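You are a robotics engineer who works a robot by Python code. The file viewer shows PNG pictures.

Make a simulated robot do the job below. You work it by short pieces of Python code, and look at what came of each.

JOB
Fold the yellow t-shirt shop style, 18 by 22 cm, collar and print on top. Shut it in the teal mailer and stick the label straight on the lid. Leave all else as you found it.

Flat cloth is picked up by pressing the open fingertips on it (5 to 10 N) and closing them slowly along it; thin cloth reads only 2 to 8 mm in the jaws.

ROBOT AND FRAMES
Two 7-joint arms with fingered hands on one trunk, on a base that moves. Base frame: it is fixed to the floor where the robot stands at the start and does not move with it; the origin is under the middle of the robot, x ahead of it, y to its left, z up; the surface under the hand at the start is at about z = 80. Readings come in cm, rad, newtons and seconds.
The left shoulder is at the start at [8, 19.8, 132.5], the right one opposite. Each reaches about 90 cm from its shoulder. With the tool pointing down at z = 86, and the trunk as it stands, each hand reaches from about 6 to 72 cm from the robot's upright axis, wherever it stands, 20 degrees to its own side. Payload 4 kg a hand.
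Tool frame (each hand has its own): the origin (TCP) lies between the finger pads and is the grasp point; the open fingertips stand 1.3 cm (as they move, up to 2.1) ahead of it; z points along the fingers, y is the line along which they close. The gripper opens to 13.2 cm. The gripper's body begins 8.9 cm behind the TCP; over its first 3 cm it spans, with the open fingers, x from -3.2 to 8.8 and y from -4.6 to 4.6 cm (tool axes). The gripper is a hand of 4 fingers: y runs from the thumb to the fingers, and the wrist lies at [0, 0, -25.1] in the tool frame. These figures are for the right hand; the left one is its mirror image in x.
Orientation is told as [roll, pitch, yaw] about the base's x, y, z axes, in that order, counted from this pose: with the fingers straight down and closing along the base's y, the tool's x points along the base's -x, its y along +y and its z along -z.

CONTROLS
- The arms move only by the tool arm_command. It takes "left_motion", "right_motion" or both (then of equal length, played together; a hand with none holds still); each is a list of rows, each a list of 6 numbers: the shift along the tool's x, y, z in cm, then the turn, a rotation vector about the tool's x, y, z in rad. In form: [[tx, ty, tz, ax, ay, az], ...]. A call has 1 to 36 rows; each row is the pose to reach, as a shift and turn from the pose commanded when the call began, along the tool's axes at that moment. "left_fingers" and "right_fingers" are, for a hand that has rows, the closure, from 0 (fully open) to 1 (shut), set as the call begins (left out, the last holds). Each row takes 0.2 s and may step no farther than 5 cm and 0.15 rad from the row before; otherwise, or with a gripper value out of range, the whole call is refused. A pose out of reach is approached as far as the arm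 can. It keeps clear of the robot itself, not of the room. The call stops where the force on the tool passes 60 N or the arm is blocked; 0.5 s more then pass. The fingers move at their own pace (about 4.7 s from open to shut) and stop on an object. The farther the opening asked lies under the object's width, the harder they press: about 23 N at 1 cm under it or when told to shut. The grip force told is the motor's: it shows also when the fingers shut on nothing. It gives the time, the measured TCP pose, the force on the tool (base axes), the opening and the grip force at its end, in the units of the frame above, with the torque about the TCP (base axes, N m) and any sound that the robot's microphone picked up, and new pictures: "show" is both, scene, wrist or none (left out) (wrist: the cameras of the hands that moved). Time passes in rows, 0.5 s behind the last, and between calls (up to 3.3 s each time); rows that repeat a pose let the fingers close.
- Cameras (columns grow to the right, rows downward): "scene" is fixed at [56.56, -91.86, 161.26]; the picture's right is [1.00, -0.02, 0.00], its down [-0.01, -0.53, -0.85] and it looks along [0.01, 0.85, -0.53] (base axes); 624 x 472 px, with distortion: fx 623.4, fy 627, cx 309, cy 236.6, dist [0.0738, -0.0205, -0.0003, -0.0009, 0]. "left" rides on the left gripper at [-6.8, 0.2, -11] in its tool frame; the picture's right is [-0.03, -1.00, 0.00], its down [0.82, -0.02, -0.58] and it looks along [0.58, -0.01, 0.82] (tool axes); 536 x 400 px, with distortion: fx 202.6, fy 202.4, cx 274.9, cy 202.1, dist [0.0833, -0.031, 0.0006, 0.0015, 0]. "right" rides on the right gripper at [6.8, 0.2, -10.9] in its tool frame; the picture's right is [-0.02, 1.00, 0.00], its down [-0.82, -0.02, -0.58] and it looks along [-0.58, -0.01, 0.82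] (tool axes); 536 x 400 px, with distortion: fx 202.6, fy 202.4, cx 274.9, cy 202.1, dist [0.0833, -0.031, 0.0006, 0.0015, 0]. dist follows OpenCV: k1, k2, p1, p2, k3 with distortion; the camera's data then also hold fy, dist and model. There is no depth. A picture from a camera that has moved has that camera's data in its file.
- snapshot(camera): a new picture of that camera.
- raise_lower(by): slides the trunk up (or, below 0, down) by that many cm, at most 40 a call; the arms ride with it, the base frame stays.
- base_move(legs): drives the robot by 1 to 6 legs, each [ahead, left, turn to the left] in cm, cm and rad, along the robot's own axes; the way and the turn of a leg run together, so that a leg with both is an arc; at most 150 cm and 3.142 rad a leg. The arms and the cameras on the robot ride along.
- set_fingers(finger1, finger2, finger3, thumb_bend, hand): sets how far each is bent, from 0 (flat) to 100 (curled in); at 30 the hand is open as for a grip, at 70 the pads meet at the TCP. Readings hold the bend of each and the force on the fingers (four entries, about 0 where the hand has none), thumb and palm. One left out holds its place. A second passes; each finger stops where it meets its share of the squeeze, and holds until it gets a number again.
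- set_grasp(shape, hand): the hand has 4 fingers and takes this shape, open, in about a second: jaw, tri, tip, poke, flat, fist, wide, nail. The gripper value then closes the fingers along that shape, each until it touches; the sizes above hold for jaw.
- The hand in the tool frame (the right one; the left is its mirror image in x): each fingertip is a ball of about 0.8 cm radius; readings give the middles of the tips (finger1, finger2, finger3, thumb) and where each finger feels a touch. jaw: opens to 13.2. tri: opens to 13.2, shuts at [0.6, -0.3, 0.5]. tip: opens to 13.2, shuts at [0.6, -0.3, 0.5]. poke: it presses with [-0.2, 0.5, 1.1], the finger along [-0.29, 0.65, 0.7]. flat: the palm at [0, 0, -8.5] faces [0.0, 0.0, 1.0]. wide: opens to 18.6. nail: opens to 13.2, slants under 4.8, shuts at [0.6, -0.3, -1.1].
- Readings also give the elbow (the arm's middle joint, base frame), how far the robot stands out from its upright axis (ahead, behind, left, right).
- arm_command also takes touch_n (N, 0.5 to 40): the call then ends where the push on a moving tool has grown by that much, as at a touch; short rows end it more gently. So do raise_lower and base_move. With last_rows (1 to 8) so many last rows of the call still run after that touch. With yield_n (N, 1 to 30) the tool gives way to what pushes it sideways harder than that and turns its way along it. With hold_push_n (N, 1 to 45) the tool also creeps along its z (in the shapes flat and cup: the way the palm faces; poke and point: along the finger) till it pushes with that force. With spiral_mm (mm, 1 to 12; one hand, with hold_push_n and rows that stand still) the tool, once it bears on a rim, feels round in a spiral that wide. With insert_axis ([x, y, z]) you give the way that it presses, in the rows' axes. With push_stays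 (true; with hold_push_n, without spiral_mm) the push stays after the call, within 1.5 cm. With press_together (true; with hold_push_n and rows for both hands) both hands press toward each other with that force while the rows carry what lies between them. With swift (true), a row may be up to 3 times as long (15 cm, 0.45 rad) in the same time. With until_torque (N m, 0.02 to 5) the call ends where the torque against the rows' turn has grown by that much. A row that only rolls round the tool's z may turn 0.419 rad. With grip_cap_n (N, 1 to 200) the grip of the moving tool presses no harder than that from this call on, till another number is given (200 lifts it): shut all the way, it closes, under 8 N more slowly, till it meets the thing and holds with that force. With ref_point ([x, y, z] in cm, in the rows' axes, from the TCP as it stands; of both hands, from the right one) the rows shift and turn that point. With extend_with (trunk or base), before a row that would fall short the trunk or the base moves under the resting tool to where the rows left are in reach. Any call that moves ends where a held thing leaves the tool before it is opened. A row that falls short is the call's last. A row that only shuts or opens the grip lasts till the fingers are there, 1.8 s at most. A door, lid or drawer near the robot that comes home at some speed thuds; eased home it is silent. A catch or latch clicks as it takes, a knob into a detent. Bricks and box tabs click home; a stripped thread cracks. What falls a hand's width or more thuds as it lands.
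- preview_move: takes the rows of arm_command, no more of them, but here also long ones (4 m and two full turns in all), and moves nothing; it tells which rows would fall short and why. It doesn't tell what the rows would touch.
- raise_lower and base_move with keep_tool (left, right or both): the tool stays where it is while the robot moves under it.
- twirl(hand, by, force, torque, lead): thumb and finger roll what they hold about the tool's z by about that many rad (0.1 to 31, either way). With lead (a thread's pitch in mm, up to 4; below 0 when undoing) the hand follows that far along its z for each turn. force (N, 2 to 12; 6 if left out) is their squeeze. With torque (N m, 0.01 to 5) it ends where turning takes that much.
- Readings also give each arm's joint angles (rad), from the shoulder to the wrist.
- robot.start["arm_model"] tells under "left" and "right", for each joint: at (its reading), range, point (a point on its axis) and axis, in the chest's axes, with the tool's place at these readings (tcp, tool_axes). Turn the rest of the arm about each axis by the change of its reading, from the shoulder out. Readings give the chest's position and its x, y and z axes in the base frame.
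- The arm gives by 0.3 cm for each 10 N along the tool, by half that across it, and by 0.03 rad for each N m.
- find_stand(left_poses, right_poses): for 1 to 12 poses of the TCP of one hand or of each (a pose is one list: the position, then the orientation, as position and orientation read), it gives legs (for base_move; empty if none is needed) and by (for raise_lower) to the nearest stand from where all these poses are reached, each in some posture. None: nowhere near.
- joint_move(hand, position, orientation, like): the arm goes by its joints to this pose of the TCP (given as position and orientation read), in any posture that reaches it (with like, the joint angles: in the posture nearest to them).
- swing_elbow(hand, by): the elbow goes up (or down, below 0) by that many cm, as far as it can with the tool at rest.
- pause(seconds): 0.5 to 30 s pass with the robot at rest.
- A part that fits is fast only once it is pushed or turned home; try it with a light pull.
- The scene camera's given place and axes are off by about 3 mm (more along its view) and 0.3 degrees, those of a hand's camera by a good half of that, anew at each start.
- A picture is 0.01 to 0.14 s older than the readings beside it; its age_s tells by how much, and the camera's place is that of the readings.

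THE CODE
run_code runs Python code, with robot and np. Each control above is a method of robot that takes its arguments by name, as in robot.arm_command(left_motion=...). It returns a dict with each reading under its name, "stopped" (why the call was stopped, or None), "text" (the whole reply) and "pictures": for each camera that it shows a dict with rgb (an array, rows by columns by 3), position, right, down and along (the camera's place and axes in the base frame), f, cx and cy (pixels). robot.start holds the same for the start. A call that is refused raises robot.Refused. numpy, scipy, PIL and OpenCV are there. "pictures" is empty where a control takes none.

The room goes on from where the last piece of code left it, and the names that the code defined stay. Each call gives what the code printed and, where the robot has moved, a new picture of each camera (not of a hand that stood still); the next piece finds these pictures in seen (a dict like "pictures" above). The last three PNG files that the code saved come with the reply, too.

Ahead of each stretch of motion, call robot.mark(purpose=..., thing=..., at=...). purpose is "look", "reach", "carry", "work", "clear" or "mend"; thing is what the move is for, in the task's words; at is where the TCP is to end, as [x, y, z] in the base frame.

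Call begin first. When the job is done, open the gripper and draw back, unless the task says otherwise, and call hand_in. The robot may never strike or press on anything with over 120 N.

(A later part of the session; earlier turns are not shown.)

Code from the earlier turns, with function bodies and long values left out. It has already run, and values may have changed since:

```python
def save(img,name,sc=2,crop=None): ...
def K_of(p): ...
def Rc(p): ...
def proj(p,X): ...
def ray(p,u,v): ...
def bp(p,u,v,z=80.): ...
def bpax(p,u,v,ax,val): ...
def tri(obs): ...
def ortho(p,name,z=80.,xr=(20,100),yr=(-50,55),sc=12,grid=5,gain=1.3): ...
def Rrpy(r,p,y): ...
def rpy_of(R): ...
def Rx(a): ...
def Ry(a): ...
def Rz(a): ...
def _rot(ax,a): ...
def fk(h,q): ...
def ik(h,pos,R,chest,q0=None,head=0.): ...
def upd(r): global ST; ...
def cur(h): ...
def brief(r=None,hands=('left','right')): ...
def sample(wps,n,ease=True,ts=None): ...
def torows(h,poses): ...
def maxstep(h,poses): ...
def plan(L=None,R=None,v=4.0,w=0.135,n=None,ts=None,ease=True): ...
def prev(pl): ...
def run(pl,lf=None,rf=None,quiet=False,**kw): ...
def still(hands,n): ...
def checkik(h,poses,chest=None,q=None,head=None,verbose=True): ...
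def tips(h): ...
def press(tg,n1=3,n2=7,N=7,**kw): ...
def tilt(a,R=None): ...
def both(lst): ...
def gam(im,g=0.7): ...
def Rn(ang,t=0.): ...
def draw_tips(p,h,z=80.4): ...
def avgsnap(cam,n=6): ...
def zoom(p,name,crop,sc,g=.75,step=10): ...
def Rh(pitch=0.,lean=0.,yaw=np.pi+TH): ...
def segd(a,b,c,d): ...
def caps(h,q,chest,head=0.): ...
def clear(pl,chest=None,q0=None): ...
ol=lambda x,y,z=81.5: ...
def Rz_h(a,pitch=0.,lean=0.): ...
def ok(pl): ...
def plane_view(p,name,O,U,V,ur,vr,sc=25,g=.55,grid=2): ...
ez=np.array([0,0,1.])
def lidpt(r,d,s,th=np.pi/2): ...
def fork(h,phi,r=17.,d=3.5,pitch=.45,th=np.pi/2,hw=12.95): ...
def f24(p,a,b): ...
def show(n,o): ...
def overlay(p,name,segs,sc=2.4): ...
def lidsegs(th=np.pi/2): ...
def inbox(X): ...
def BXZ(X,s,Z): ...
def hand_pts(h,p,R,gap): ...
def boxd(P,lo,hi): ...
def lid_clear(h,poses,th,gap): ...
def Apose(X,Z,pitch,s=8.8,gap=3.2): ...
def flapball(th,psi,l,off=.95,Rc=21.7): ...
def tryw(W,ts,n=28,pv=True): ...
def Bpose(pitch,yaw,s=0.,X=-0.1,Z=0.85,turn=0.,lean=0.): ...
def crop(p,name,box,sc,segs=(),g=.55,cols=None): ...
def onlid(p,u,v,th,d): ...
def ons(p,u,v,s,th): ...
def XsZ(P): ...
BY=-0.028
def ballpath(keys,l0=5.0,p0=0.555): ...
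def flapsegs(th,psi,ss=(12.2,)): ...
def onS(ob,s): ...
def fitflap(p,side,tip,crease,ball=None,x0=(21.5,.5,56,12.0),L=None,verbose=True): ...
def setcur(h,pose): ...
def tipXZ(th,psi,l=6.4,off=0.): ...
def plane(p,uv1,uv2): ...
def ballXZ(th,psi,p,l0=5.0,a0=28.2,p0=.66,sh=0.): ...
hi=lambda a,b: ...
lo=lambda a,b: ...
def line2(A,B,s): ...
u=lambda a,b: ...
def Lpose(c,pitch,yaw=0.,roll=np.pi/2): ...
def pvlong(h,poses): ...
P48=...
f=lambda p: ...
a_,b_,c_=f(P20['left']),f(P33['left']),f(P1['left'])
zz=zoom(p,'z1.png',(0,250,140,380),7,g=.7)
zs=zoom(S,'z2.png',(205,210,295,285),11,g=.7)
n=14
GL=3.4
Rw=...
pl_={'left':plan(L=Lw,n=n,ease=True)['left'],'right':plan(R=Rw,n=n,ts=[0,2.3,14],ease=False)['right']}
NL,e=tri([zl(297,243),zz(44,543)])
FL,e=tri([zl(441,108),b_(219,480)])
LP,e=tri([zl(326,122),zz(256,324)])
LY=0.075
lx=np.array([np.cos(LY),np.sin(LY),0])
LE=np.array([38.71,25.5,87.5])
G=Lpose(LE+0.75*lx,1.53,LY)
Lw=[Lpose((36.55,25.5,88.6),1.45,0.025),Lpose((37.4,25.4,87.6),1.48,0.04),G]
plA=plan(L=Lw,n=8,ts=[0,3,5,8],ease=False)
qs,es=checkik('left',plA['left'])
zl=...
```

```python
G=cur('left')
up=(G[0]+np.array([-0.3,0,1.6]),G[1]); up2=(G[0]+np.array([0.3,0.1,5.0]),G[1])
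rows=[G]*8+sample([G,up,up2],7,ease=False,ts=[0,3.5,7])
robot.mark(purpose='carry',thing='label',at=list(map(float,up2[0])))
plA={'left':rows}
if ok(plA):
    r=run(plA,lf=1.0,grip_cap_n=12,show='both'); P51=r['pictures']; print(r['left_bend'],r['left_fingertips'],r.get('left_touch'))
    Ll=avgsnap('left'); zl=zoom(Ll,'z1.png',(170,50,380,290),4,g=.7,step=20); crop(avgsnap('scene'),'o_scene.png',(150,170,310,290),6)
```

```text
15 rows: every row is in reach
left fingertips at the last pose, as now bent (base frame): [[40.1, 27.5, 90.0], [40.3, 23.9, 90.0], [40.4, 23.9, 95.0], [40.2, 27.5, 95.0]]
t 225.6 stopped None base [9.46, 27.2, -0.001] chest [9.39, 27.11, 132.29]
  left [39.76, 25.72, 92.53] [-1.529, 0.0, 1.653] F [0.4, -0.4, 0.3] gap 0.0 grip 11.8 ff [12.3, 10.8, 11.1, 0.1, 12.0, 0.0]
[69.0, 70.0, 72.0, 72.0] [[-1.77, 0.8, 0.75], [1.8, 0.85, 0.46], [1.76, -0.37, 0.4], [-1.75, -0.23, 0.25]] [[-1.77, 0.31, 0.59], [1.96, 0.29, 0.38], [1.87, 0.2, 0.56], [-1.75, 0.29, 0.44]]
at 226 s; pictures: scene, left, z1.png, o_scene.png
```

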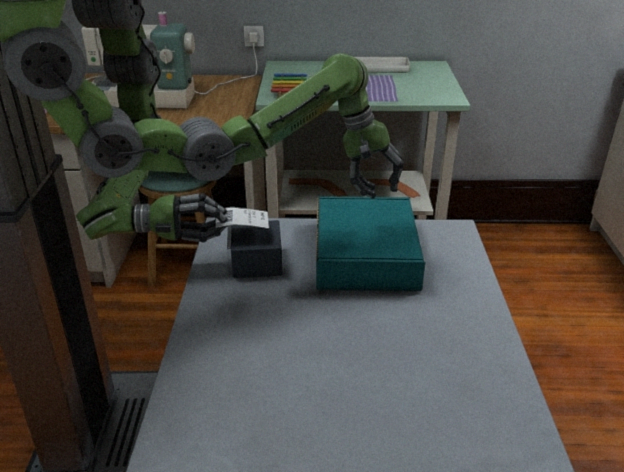

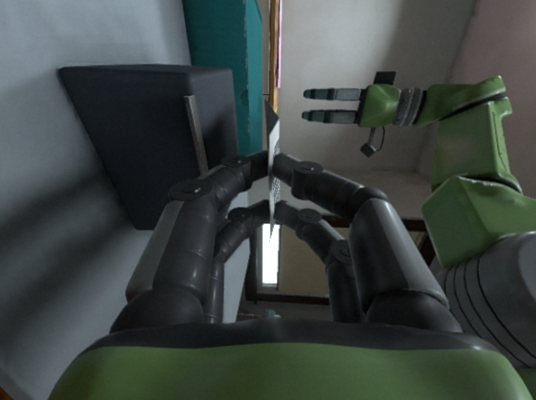

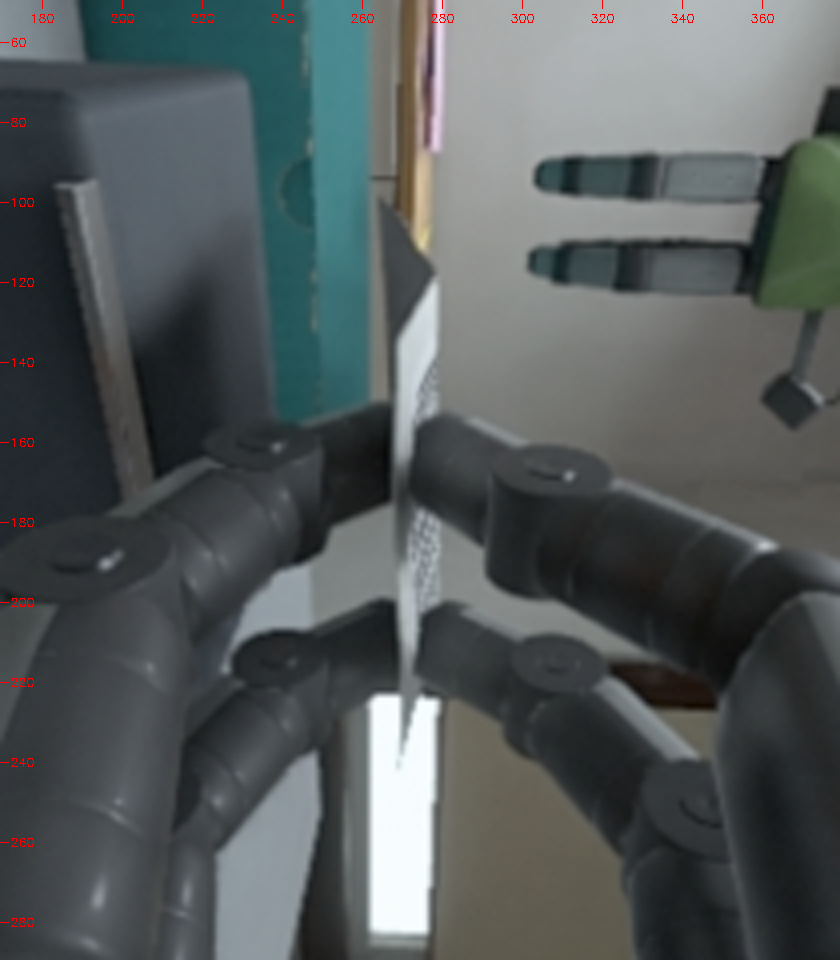

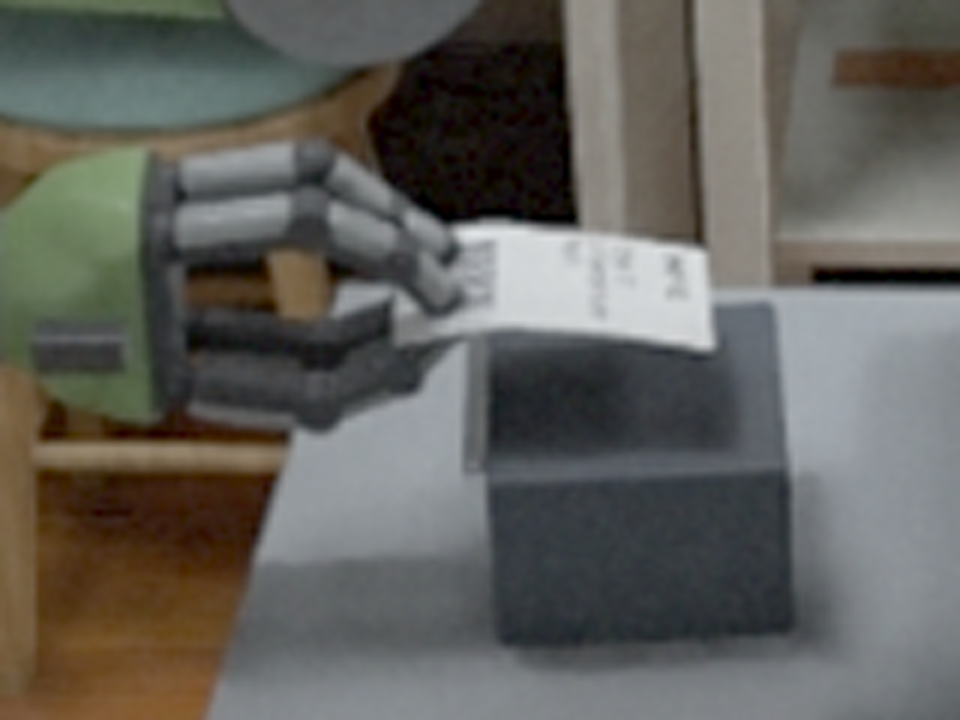

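```python
p=P48['right']; q=lambda a,b:(p,a/2.5-.5,10+b/2.5-.5)
z=87.62
fr=np.array([bp(*q(a,b),z) for a,b in ((60,221),(400,222),(900,218),(1280,207))]); re=np.array([bp(*q(a,b),z) for a,b in ((470,602),(700,601),(920,599))])
lg=np.array([bp(*q(a,b),z) for a,b in ((10,236),(245,438))]); rg=np.array([bp(*q(a,b),z) for a,b in ((1335,270),(1145,427))])
print(fr,re,lg,rg)
print('yaw front',-np.polyfit(fr[:,1],fr[:,0],1)[0],'rear',-np.polyfit(re[:,1],re[:,0],1)[0])
S=avgsnap('scene',12); zs=zoom(S,'z1.png',(310,190,430,295),9,g=.7); zs2=zoom(S,'z2.png',(205,195,295,245),12,g=.7)
Rr=avgsnap('right'); zr=zoom(Rr,'z3.png',(200,0,536,270),3.5,g=.6,step=20)
```

```text
[[60.37 17.97 87.62]
 [60.68 24.18 87.62]
 [61.12 33.6  87.62]
 [61.43 40.47 87.62]] [[82.09 16.47 87.62]
 [83.16 29.11 87.62]
 [83.45 41.23 87.62]] [[60.56 16.67 87.62]
 [67.   16.2  87.62]] [[62.91 42.82 87.62]
 [68.16 42.57 87.62]]
yaw front -0.047191900747028635 rear -0.05526948236077606
at 226 s; pictures: z1.png, z2.png, z3.png
```

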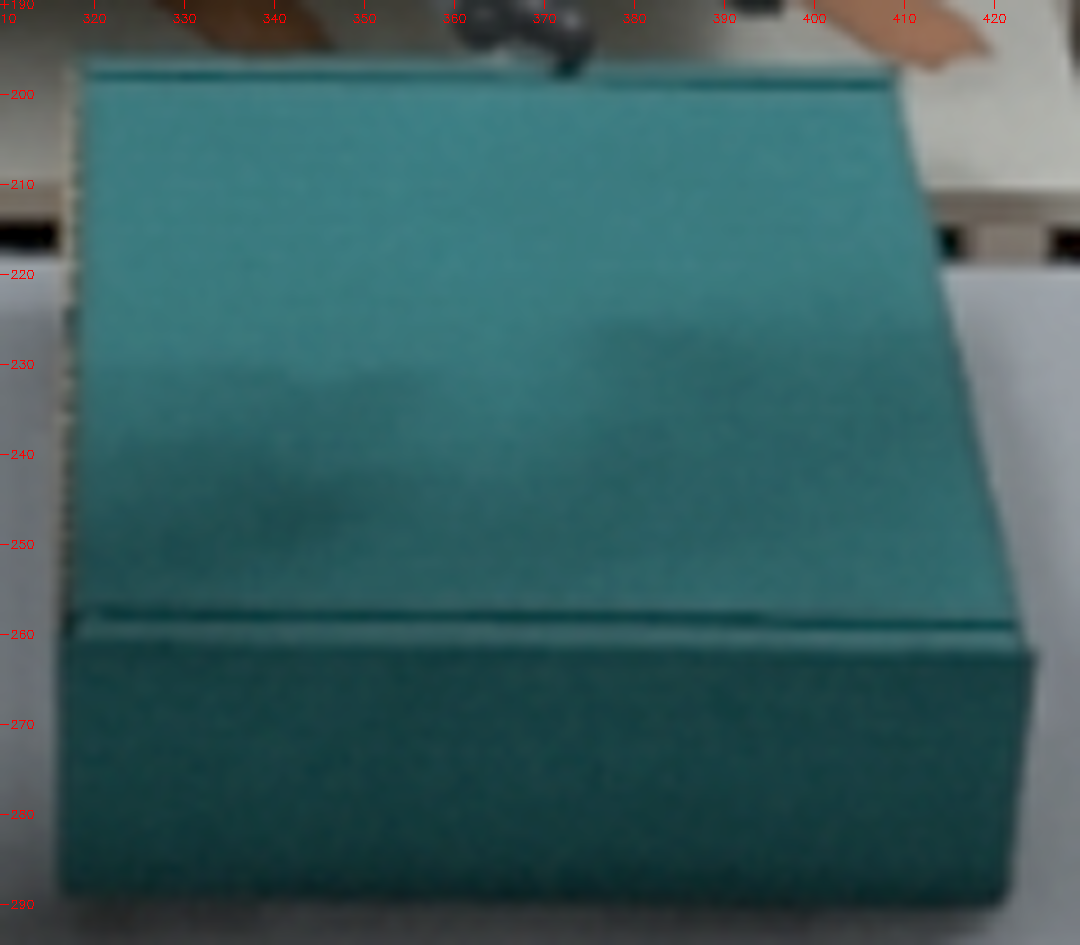

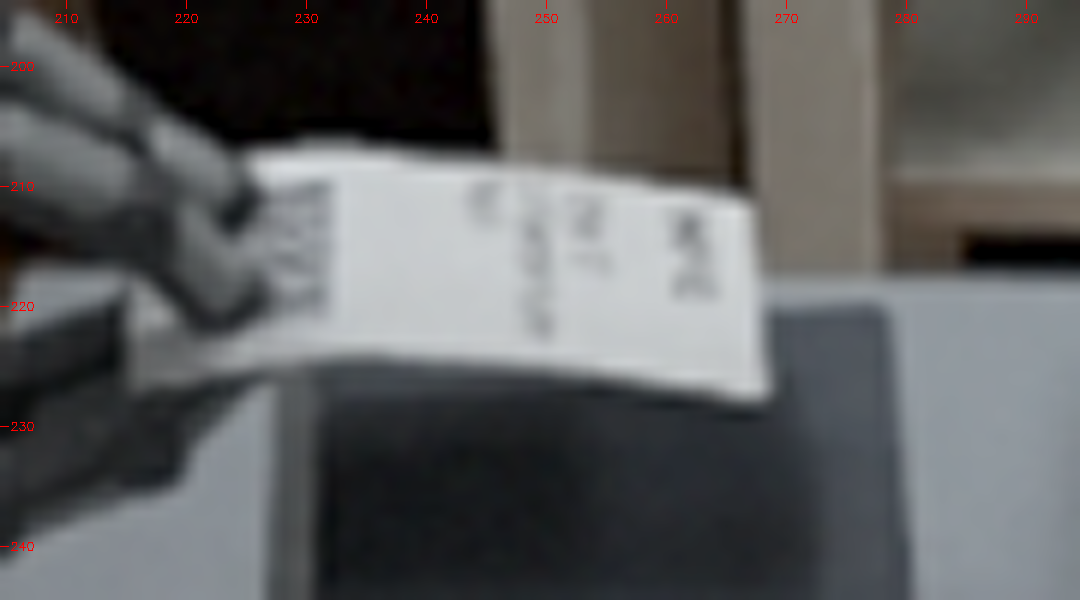

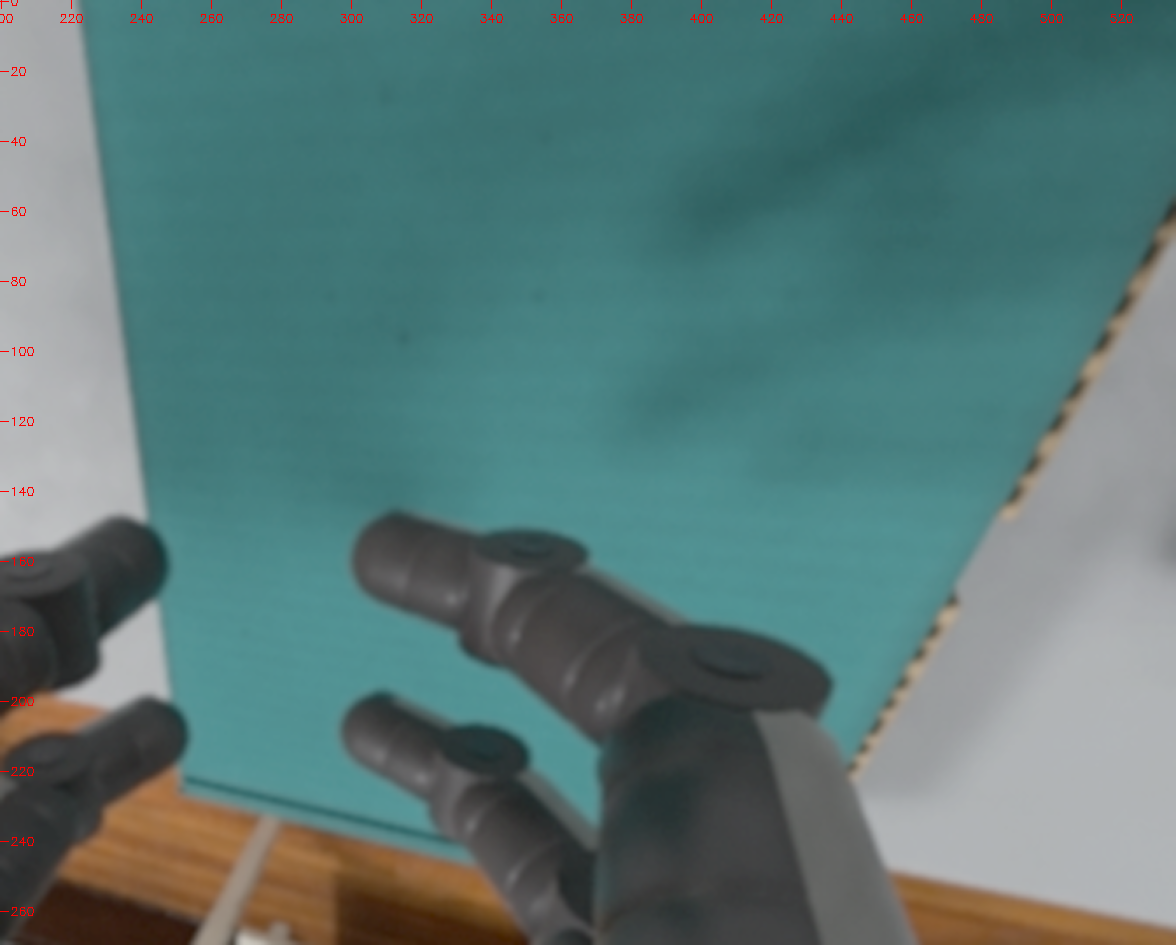

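```python
z=87.55
C=np.array([bp(*zs(a,b),z) for a,b in ((58,645),(1035,655),(900,68),(72,58))]); print(C)
print('scene yaw: near side',np.arctan2(*(C[1]-C[0])[[1,0]]),'far side',np.arctan2(*(C[2]-C[3])[[1,0]]),'front',np.arctan2(-(C[3]-C[0])[0],(C[3]-C[0])[1]),'rear',np.arctan2(-(C[2]-C[1])[0],(C[2]-C[1])[1]),'centre',C.mean(0))
L0=np.array([bp(S,205+a/11-.5,210+b/11-.5,87.5) for a,b in ((128,188),(691,159),(707,362),(116,395))])
print('scene label yaw on printer',np.arctan2(*(L0[1]-L0[0])[[1,0]]),np.arctan2(*(L0[2]-L0[3])[[1,0]]),np.arctan2(-(L0[0]-L0[3])[0],(L0[0]-L0[3])[1]),np.arctan2(-(L0[1]-L0[2])[0],(L0[1]-L0[2])[1]),np.linalg.norm(L0[0]-L0[1]),np.linalg.norm(L0[0]-L0[3]))
F=np.array([bp(*zr(a,b),z) for a,b in ((1170,215),(1010,510),(953,600),(856,770))]); Rk=np.array([bp(*zr(a,b),z) for a,b in ((81,5),(146,500),(168,690),(181,780))])
print(F,Rk,'right cam yaw',-np.polyfit(F[:,1],F[:,0],1)[0],-np.polyfit(Rk[:,1],Rk[:,0],1)[0])
print('held far edge',[bp(*zs2(a,b),91.7) for a,b in ((753,202),(770,400))],'near right',bp(*zs2(130,388),92.1))
```

```text
[[59.88 16.43 87.55]
 [82.56 15.65 87.55]
 [83.81 44.1  87.55]
 [61.04 45.1  87.55]]
scene yaw: near side -0.03450869773652363 far side -0.04407924047402679 front -0.04015300180171997 rear -0.043765946023929726 centre [71.82 30.32 87.55]
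scene label yaw on printer 0.08387745446768047 0.0862370179028288 0.07856100056514784 0.07972869598280784 11.686750815539598 7.939286350971539
[[60.43 22.79 87.55]
 [60.64 28.44 87.55]
 [60.81 30.71 87.55]
 [60.97 36.15 87.55]] [[82.52 17.22 87.55]
 [83.09 29.02 87.55]
 [83.59 36.92 87.55]
 [83.74 41.8  87.55]] right cam yaw -0.04191951102257507 -0.05104894861920616
held far edge [array([49.27, 30.33, 91.7 ]), array([49.85, 23.19, 91.7 ])] near right [38.46 23.13 92.1 ]
at 226 s; pictures: none, as the robot has not moved
```

```python
BY=-0.043; bx=np.array([np.cos(BY),np.sin(BY),0]); by=np.array([-np.sin(BY),np.cos(BY),0])
LC=np.array([71.95,29.5,0.])
def onlidpt(u_,v_,z): return LC+u_*bx+v_*by+z*ez
def Rpose(u_,z,pitch=.25,gap=3.0,v_=0.):
    R=Rz(BY)@Ry(-pitch)@Rrpy(0,0,np.pi/2); return onlidpt(u_,v_,z)-R@np.array([0,gap/2+.8,.5]),R
H=Lpose(onlidpt(5.75-9.3,0,92.9),1.187,BY+.001)
Lw=[Lpose((42.8,26.0,95.3),1.47,0.06),Lpose((55,28.2,96.6),1.28,0.0),Lpose(H[0]+np.array([-1.8,0,1.1]),1.2,BY),H]
Rh_=Rpose(4.0,94.6)
n=19
pl_={'left':plan(L=Lw,n=n,ts=[0,3.5,9.5,16,19],ease=False)['left'],'right':plan(R=[Rh_],n=10)['right']}
pl_['right']+=[pl_['right'][-1]]*(n-10)
print([np.round(maxstep(h,o),3) for h,o in pl_.items()]); Q=clear(pl_); print(Q['left'][:,4])
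def clr_pb(p,R,gap):
    P,rad=hand_pts('left',p,R,gap); return min((boxd(P,(40.5,20,80),(53,33,87.7))-rad).min(),(boxd(P,(60,15,80),(84,44,87.6))-rad).min())
print(np.round([clr_pb(p,R,0) for p,R in pl_['left']],1))
robot.mark(purpose='carry',thing='label',at=list(map(float,H[0])))
if ok(pl_):
    r=run(pl_,show='both'); P52=r['pictures']
    S=avgsnap('scene',10); zs=zoom(S,'z1.png',(300,170,430,270),8,g=.7)
    Rr=avgsnap('right'); zr=zoom(Rr,'z2.png',(200,0,536,300),3.5,g=.7,step=20)
    Ll=avgsnap('left'); zl=zoom(Ll,'z3.png',(150,30,400,290),4,g=.7,step=20)
```

```text
[array([2.36, 0.03]), array([0.6 , 0.01])]
left err [0. 0. 0. 0. 0. 0. 0. 0. 0. 0. 0. 0. 0. 0. 0. 0. 0. 0. 0.] qend [-0.53 -0.29  0.46  1.59  2.22  0.86  0.52]
right err [0. 0. 0. 0. 0. 0. 0. 0. 0. 0. 0. 0. 0. 0. 0. 0. 0. 0. 0.] qend [-0.39  0.76  0.39  0.65  2.42  1.91 -0.2 ]
clear [9.4 8.6 8.  7.7 7.4 7.2 6.9 6.6 6.2 5.8 5.7 6.  6.6 5.5 4.7 4.1 3.8 3.6 3.5]
[0.9  0.94 1.   1.07 1.16 1.27 1.39 1.52 1.64 1.75 1.83 1.92 2.   2.08 2.14 2.18 2.2  2.21 2.22]
[3.  3.4 3.6 3.5 3.5 3.9 4.3 4.7 4.9 5.1 4.9 4.7 5.  4.2 3.4 3.  2.7 2.3 2. ]
19 rows: every row is in reach
left fingertips at the last pose, as now bent (base frame): [[68.9, 31.3, 92.0], [68.5, 27.7, 92.0], [68.8, 27.7, 93.1], [68.9, 31.3, 93.1]]
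right fingertips at the last pose, as now bent (base frame): [[75.9, 27.6, 94.6], [76.1, 31.2, 94.6], [80.5, 31.0, 95.7], [80.4, 27.4, 95.7]]
t 229.8 stopped None base [9.46, 27.2, -0.001] chest [9.51, 27.1, 132.29]
  left [68.48, 29.54, 92.93] [-1.19, 0.0, 1.527] F [0.5, -0.4, 2.0] gap 0.0 grip 11.9 ff [12.1, 10.5, 10.6, 0.0, 11.9, 0.1]
  right [78.06, 29.23, 95.67] [-0.253, 0.004, 1.529] F [-1.7, -1.6, 2.2] gap 3.03 grip 0.0 ff [0.0, 0.0, 0.1, 0.0, 0.0, 0.1]
at 230 s; pictures: scene, right, left, z1.png, z2.png, z3.png
```

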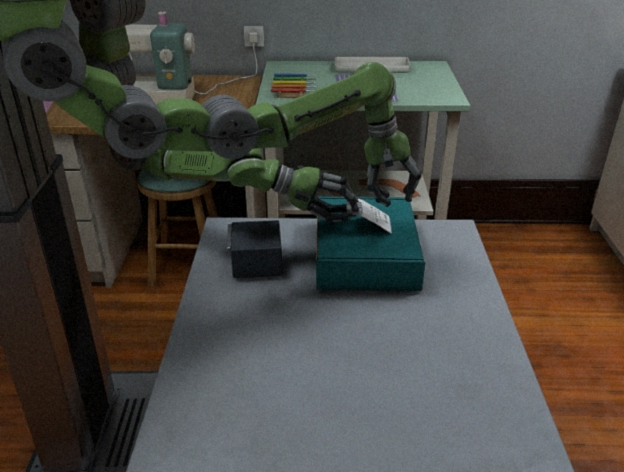

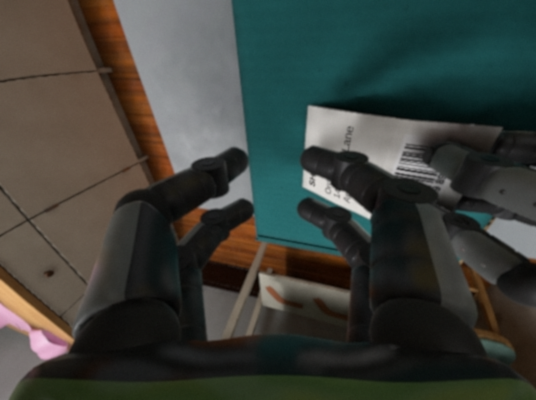

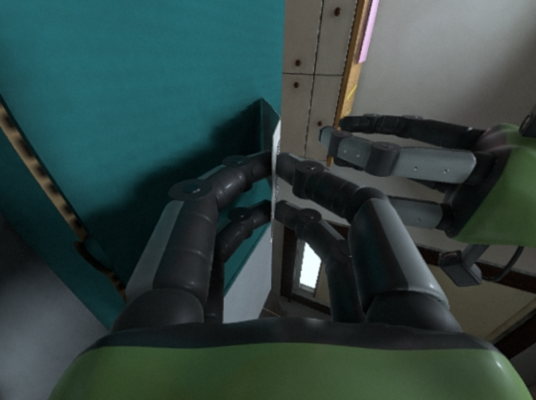

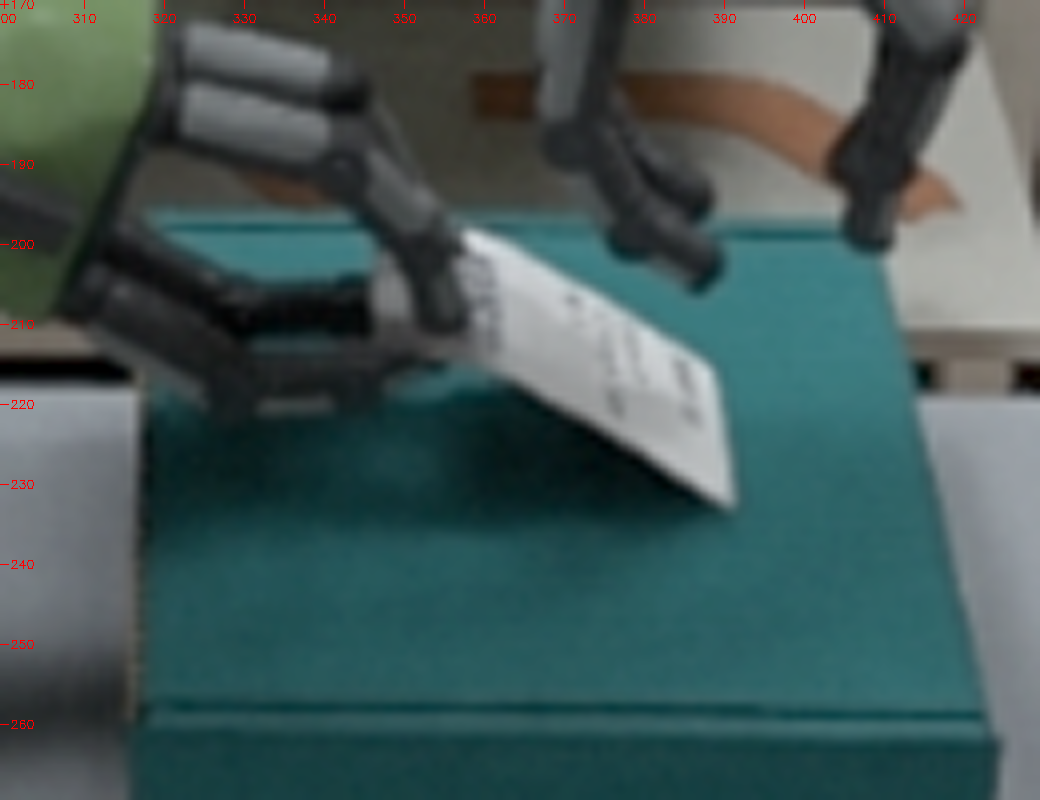

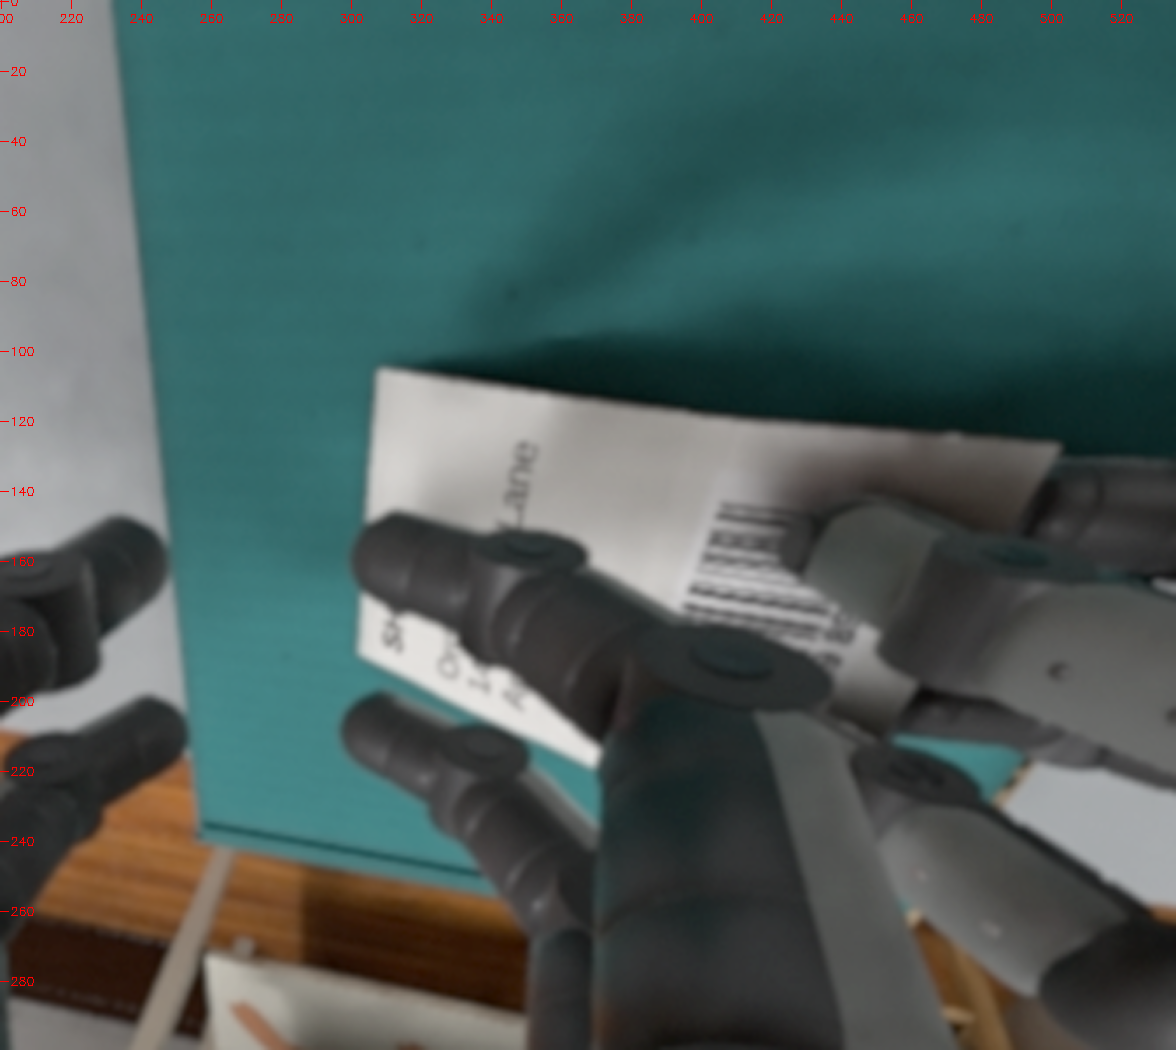

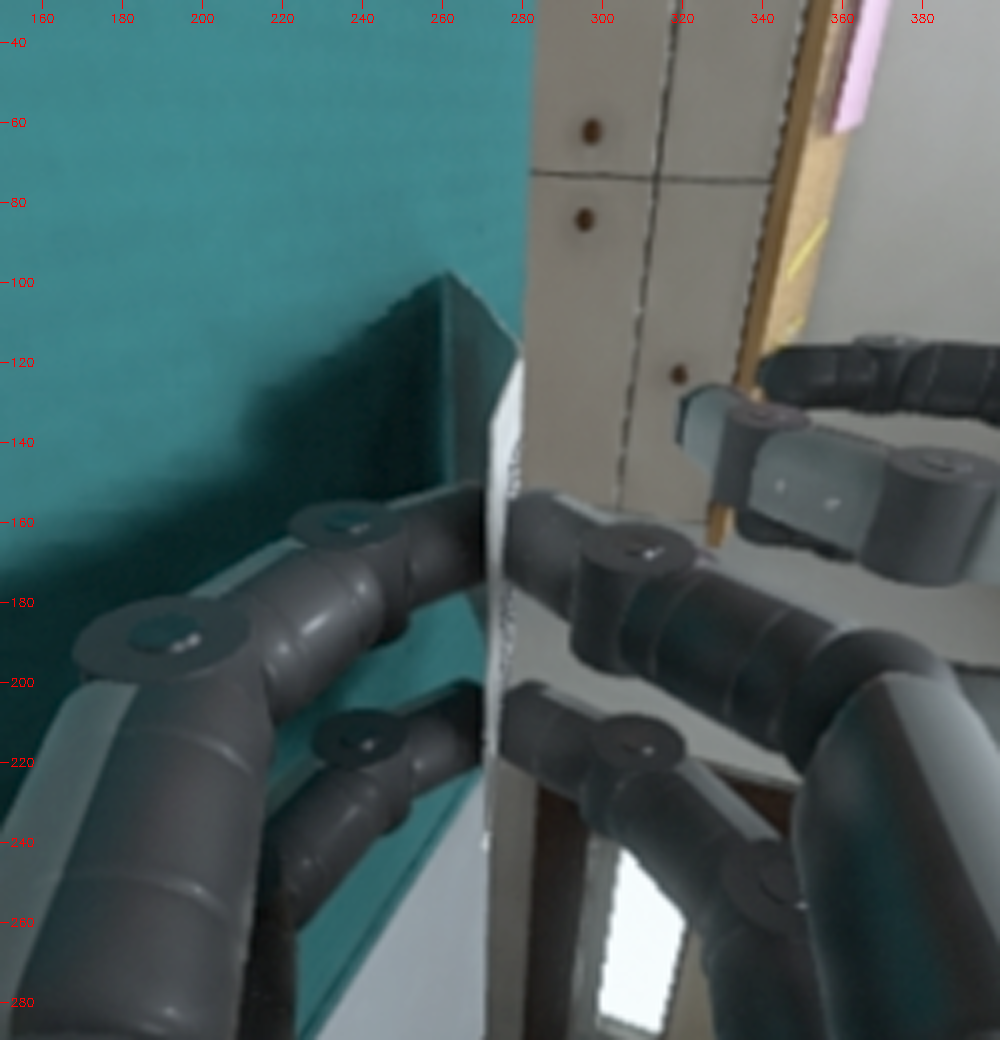

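```python
def uvz(P): D=np.array(P)-LC; return np.round([D@bx,D@by,D[2]],2)
for z in (87.7,88.0,88.3):
    A=bp(*zr(377,366),z); B=bp(*zr(357,655),z); print(z,uvz(A),uvz(B),'w',round(np.linalg.norm(A-B),2),'yaw',round(np.arctan2(-(B-A)[0],(B-A)[1]),4))
Rk=np.array([bp(*zr(a,b),87.55) for a,b in ((114,5),(163,500),(185,690),(197,820))]); print([uvz(x) for x in Rk],-np.polyfit(Rk[:,1],Rk[:,0],1)[0])
A=bp(*zs(736,512),88); B=bp(*zs(714,367),88); print('scene',uvz(A),uvz(B),np.arctan2(-(B-A)[0],(B-A)[1]))
X,e=tri([zr(357,655),zl(448,270)]); print('far left tri',uvz(X),e)
X,e=tri([zr(1063,443),zl(485,850)]); print('near right tri',uvz(X),e)
```

```text
87.7 [ 5.4  -3.63 87.7 ] [ 5.43  4.25 87.7 ] w 7.87 yaw -0.0469
88.0 [ 5.37 -3.68 88.  ] [ 5.4   4.07 88.  ] w 7.75 yaw -0.0469
88.3 [ 5.33 -3.73 88.3 ] [ 5.36  3.89 88.3 ] w 7.62 yaw -0.0469
[array([11.12, -9.88, 87.55]), array([11.26, -0.08, 87.55]), array([11.22,  6.44, 87.55]), array([11.29, 12.53, 87.55])] -0.04989839127655553
scene [ 5.21 -2.88 88.  ] [ 5.26  5.16 88.  ] -0.049092905693946615
far left tri [ 5.31  3.82 88.07] [0.19109848761210138, 0.1910984876121194]
near right tri [-4.69 -3.55 93.15] [0.09294353427816512, 0.09294353427814767]
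at 230 s; pictures: none, as the robot has not moved
```

```python
Lw=[Lpose(onlidpt(-3.4,-0.1,92.3),1.18,BY),Lpose(onlidpt(-3.7,-0.1,91.3),1.09,BY),Lpose(onlidpt(-4.0,-0.1,90.5),1.0,BY)]
n=8
pl_={'left':plan(L=Lw,n=n,ts=[0,2.5,5.3,8],ease=False)['left'],'right':plan(R=[Rpose(3.9,89.9)],n=n)['right']}
Q=clear(pl_); print(np.round([clr_pb(p,R,0) for p,R in pl_['left']],1))
robot.mark(purpose='carry',thing='label',at=list(map(float,Lw[-1][0])))
if ok(pl_):
    r=run(pl_,show='both'); P53=r['pictures']
    S=avgsnap('scene',6); zs=zoom(S,'z1.png',(300,170,430,270),8,g=.7)
    Rr=avgsnap('right'); zr=zoom(Rr,'z2.png',(200,0,536,300),3.5,g=.7,step=20)
    Ll=avgsnap('left'); zl=zoom(Ll,'z3.png',(150,30,400,290),4,g=.7,step=20)
```

```text
left err [0. 0. 0. 0. 0. 0. 0. 0.] qend [-0.51 -0.28  0.53  1.54  2.36  1.07  0.3 ]
right err [0. 0. 0. 0. 0. 0. 0. 0.] qend [-0.39  0.76  0.3   0.64  2.49  1.77 -0.12]
clear [3.4 3.1 2.8 2.5 2.2 1.9 1.7 1.7]
[1.8 1.6 1.4 1.2 1.  0.9 0.8 0.8]
8 rows: every row is in reach
left fingertips at the last pose, as now bent (base frame): [[68.1, 31.3, 89.6], [67.8, 27.7, 89.7], [68.4, 27.7, 90.6], [68.5, 31.3, 90.6]]
right fingertips at the last pose, as now bent (base frame): [[75.8, 27.6, 89.9], [76.0, 31.2, 89.9], [80.4, 31.0, 91.0], [80.2, 27.4, 91.0]]
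t 231.8 stopped None base [9.46, 27.2, -0.001] chest [9.5, 27.09, 132.29]
  left [67.94, 29.52, 90.53] [-1.002, 0.0, 1.526] F [0.3, -0.7, 2.5] gap 0.0 grip 12.1 ff [12.0, 10.5, 10.6, 0.1, 12.0, 0.0]
  right [77.95, 29.26, 90.95] [-0.251, -0.005, 1.529] F [-1.4, -0.3, 3.0] gap 3.03 grip 0.0 ff [0.1, 0.0, 0.1, 0.0, 0.1, 0.0]
at 232 s; pictures: scene, right, left, z1.png, z2.png, z3.png
```

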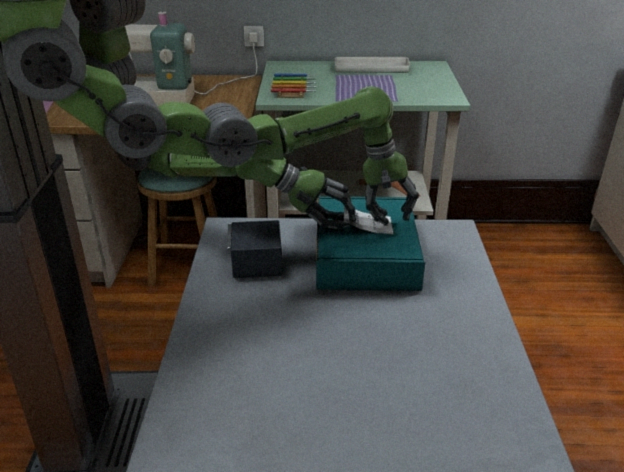

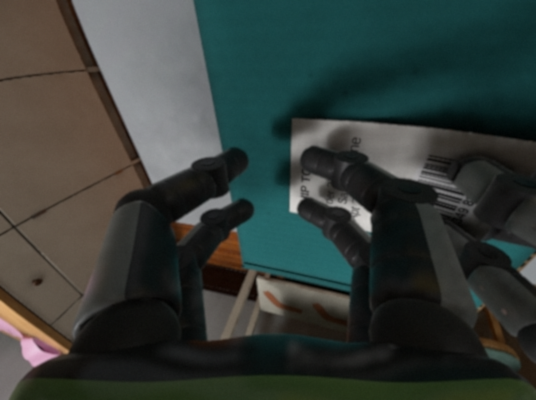

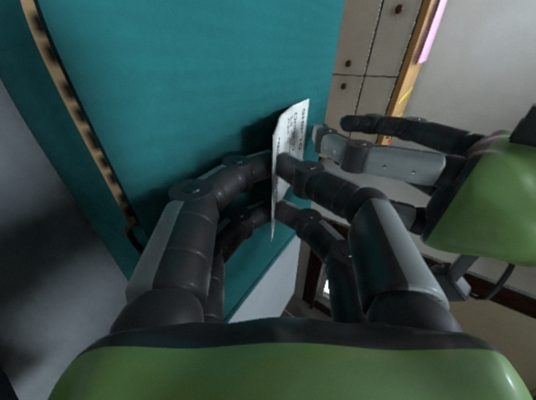

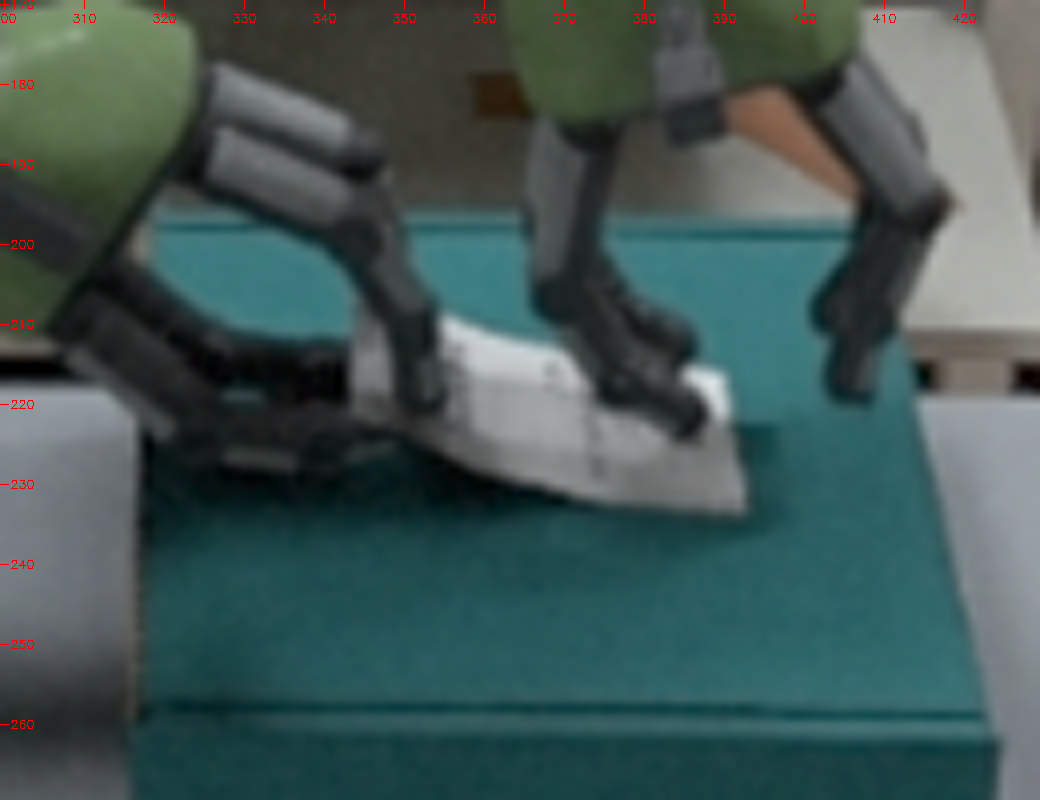

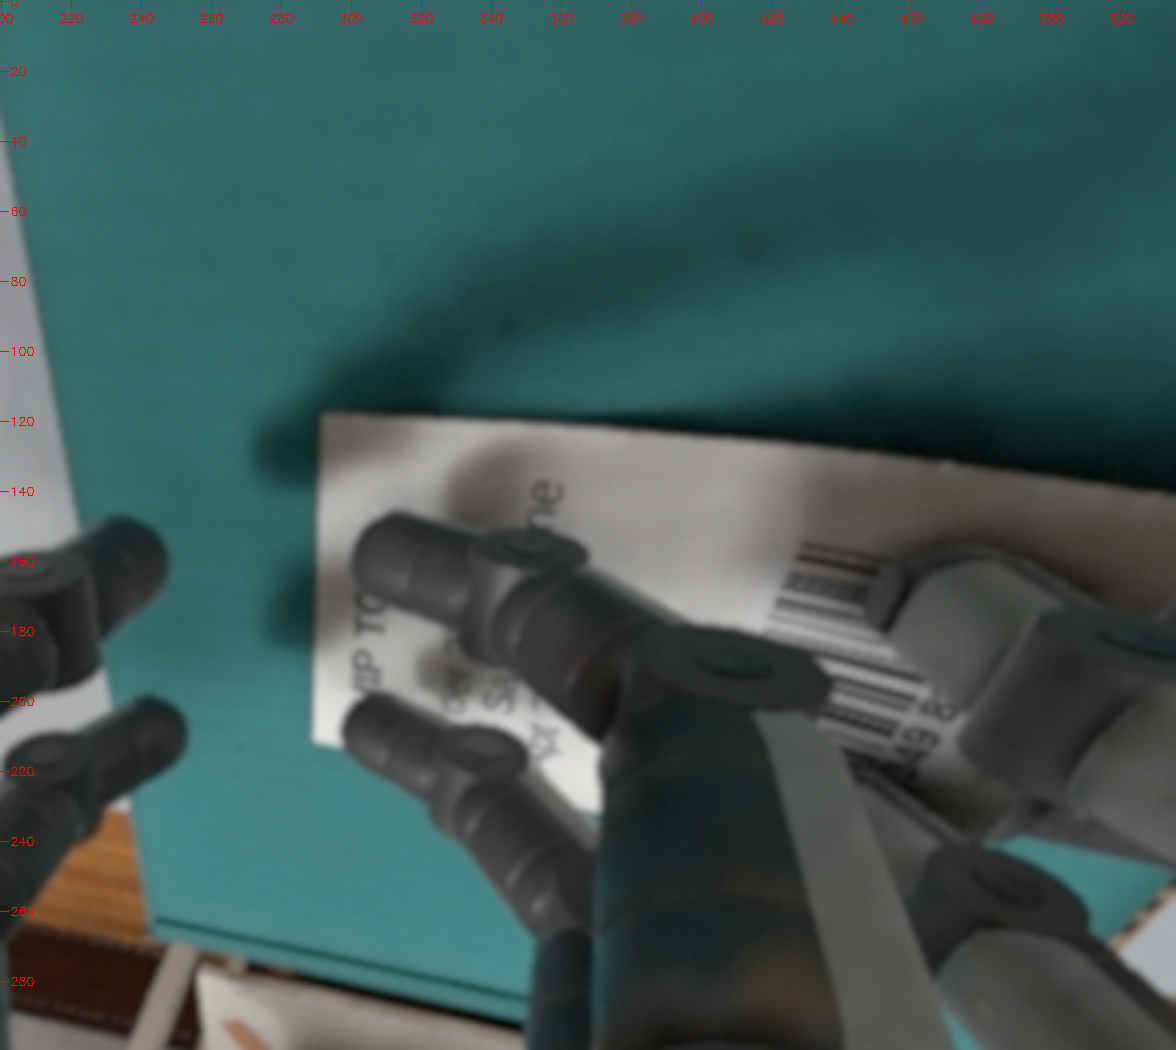

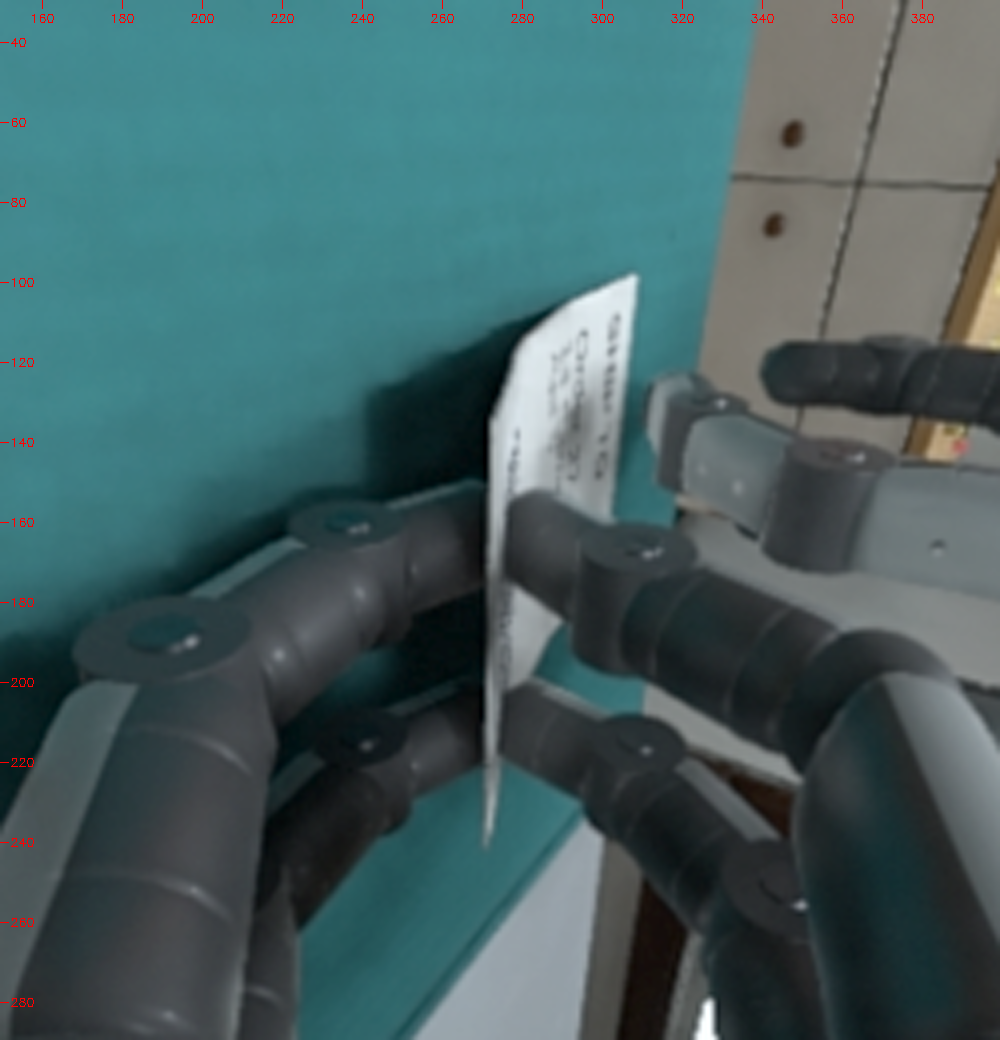

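```python
A=bp(*zr(321,412),87.6); B=bp(*zr(313,742),87.6); ya=np.arctan2(-(B-A)[0],(B-A)[1]); print(uvz(A),uvz(B),'w',np.linalg.norm(A-B),'yaw',ya)
Rk=np.array([bp(*zr(a,b),87.6) for a,b in ((3,130),(77,510),(108,690),(149,915))]); yb=-np.polyfit(Rk[:,1],Rk[:,0],1)[0]; print([uvz(x) for x in Rk],yb)
if abs(ya-yb)<0.025:
    tg=Rpose(3.9,87.55)
    plB=plan(R=[Rpose(3.9,88.7),tg],n=9,ts=[0,3,9],ease=False)
    robot.mark(purpose='work',thing='label, pressed on the lid',at=list(map(float,tg[0]+ez*.7)))
    r=run(plB,touch_n=12,show='both'); P54=r['pictures']; print([uvz(t) for t in tips('right')]); brief(r,('left',))
    crop(avgsnap('scene'),'z1.png',(300,170,430,295),8,g=.7)
```

```text
[ 5.74 -3.61 87.6 ] [ 5.77  4.23 87.6 ] w 7.838990875927247 yaw -0.04663634075925095
[array([11.17, -7.71, 87.6 ]), array([11.17, -1.39, 87.6 ]), array([11.26,  3.42, 87.6 ]), array([11.26, 12.53, 87.6 ])] -0.04803435162135776
t 234.1 stopped stopped in row 9 (right hand): the force on the tool changed by as much as was asked; the commanded pose now lies on the row's line, as far along as the tool got base [9.46, 27.2, -0.001] chest [9.44, 27.08, 132.29]
  right [78.08, 29.29, 89.51] [-0.25, 0.0, 1.527] F [-0.1, -0.4, 2.4] gap 2.96 grip 0.1 ff [2.7, 1.6, 0.0, 0.1, 0.1, 0.1]
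[array([ 4.02, -1.73, 88.31]), array([ 4.11,  1.81, 88.42]), array([ 8.44,  1.87, 89.69]), array([ 8.49, -1.75, 89.67])]
t 234.1 stopped stopped in row 9 (right hand): the force on the tool changed by as much as was asked; the commanded pose now lies on the row's line, as far along as the tool got base [9.46, 27.2, -0.001] chest [9.44, 27.08, 132.29]
  left [67.95, 29.53, 90.45] [-1.002, 0.0, 1.527] F [0.5, -1.7, 1.8] gap 0.0 grip 12.1 ff [12.0, 9.9, 10.3, 0.1, 11.8, 0.0]
at 234 s; pictures: scene, right, z1.png
```

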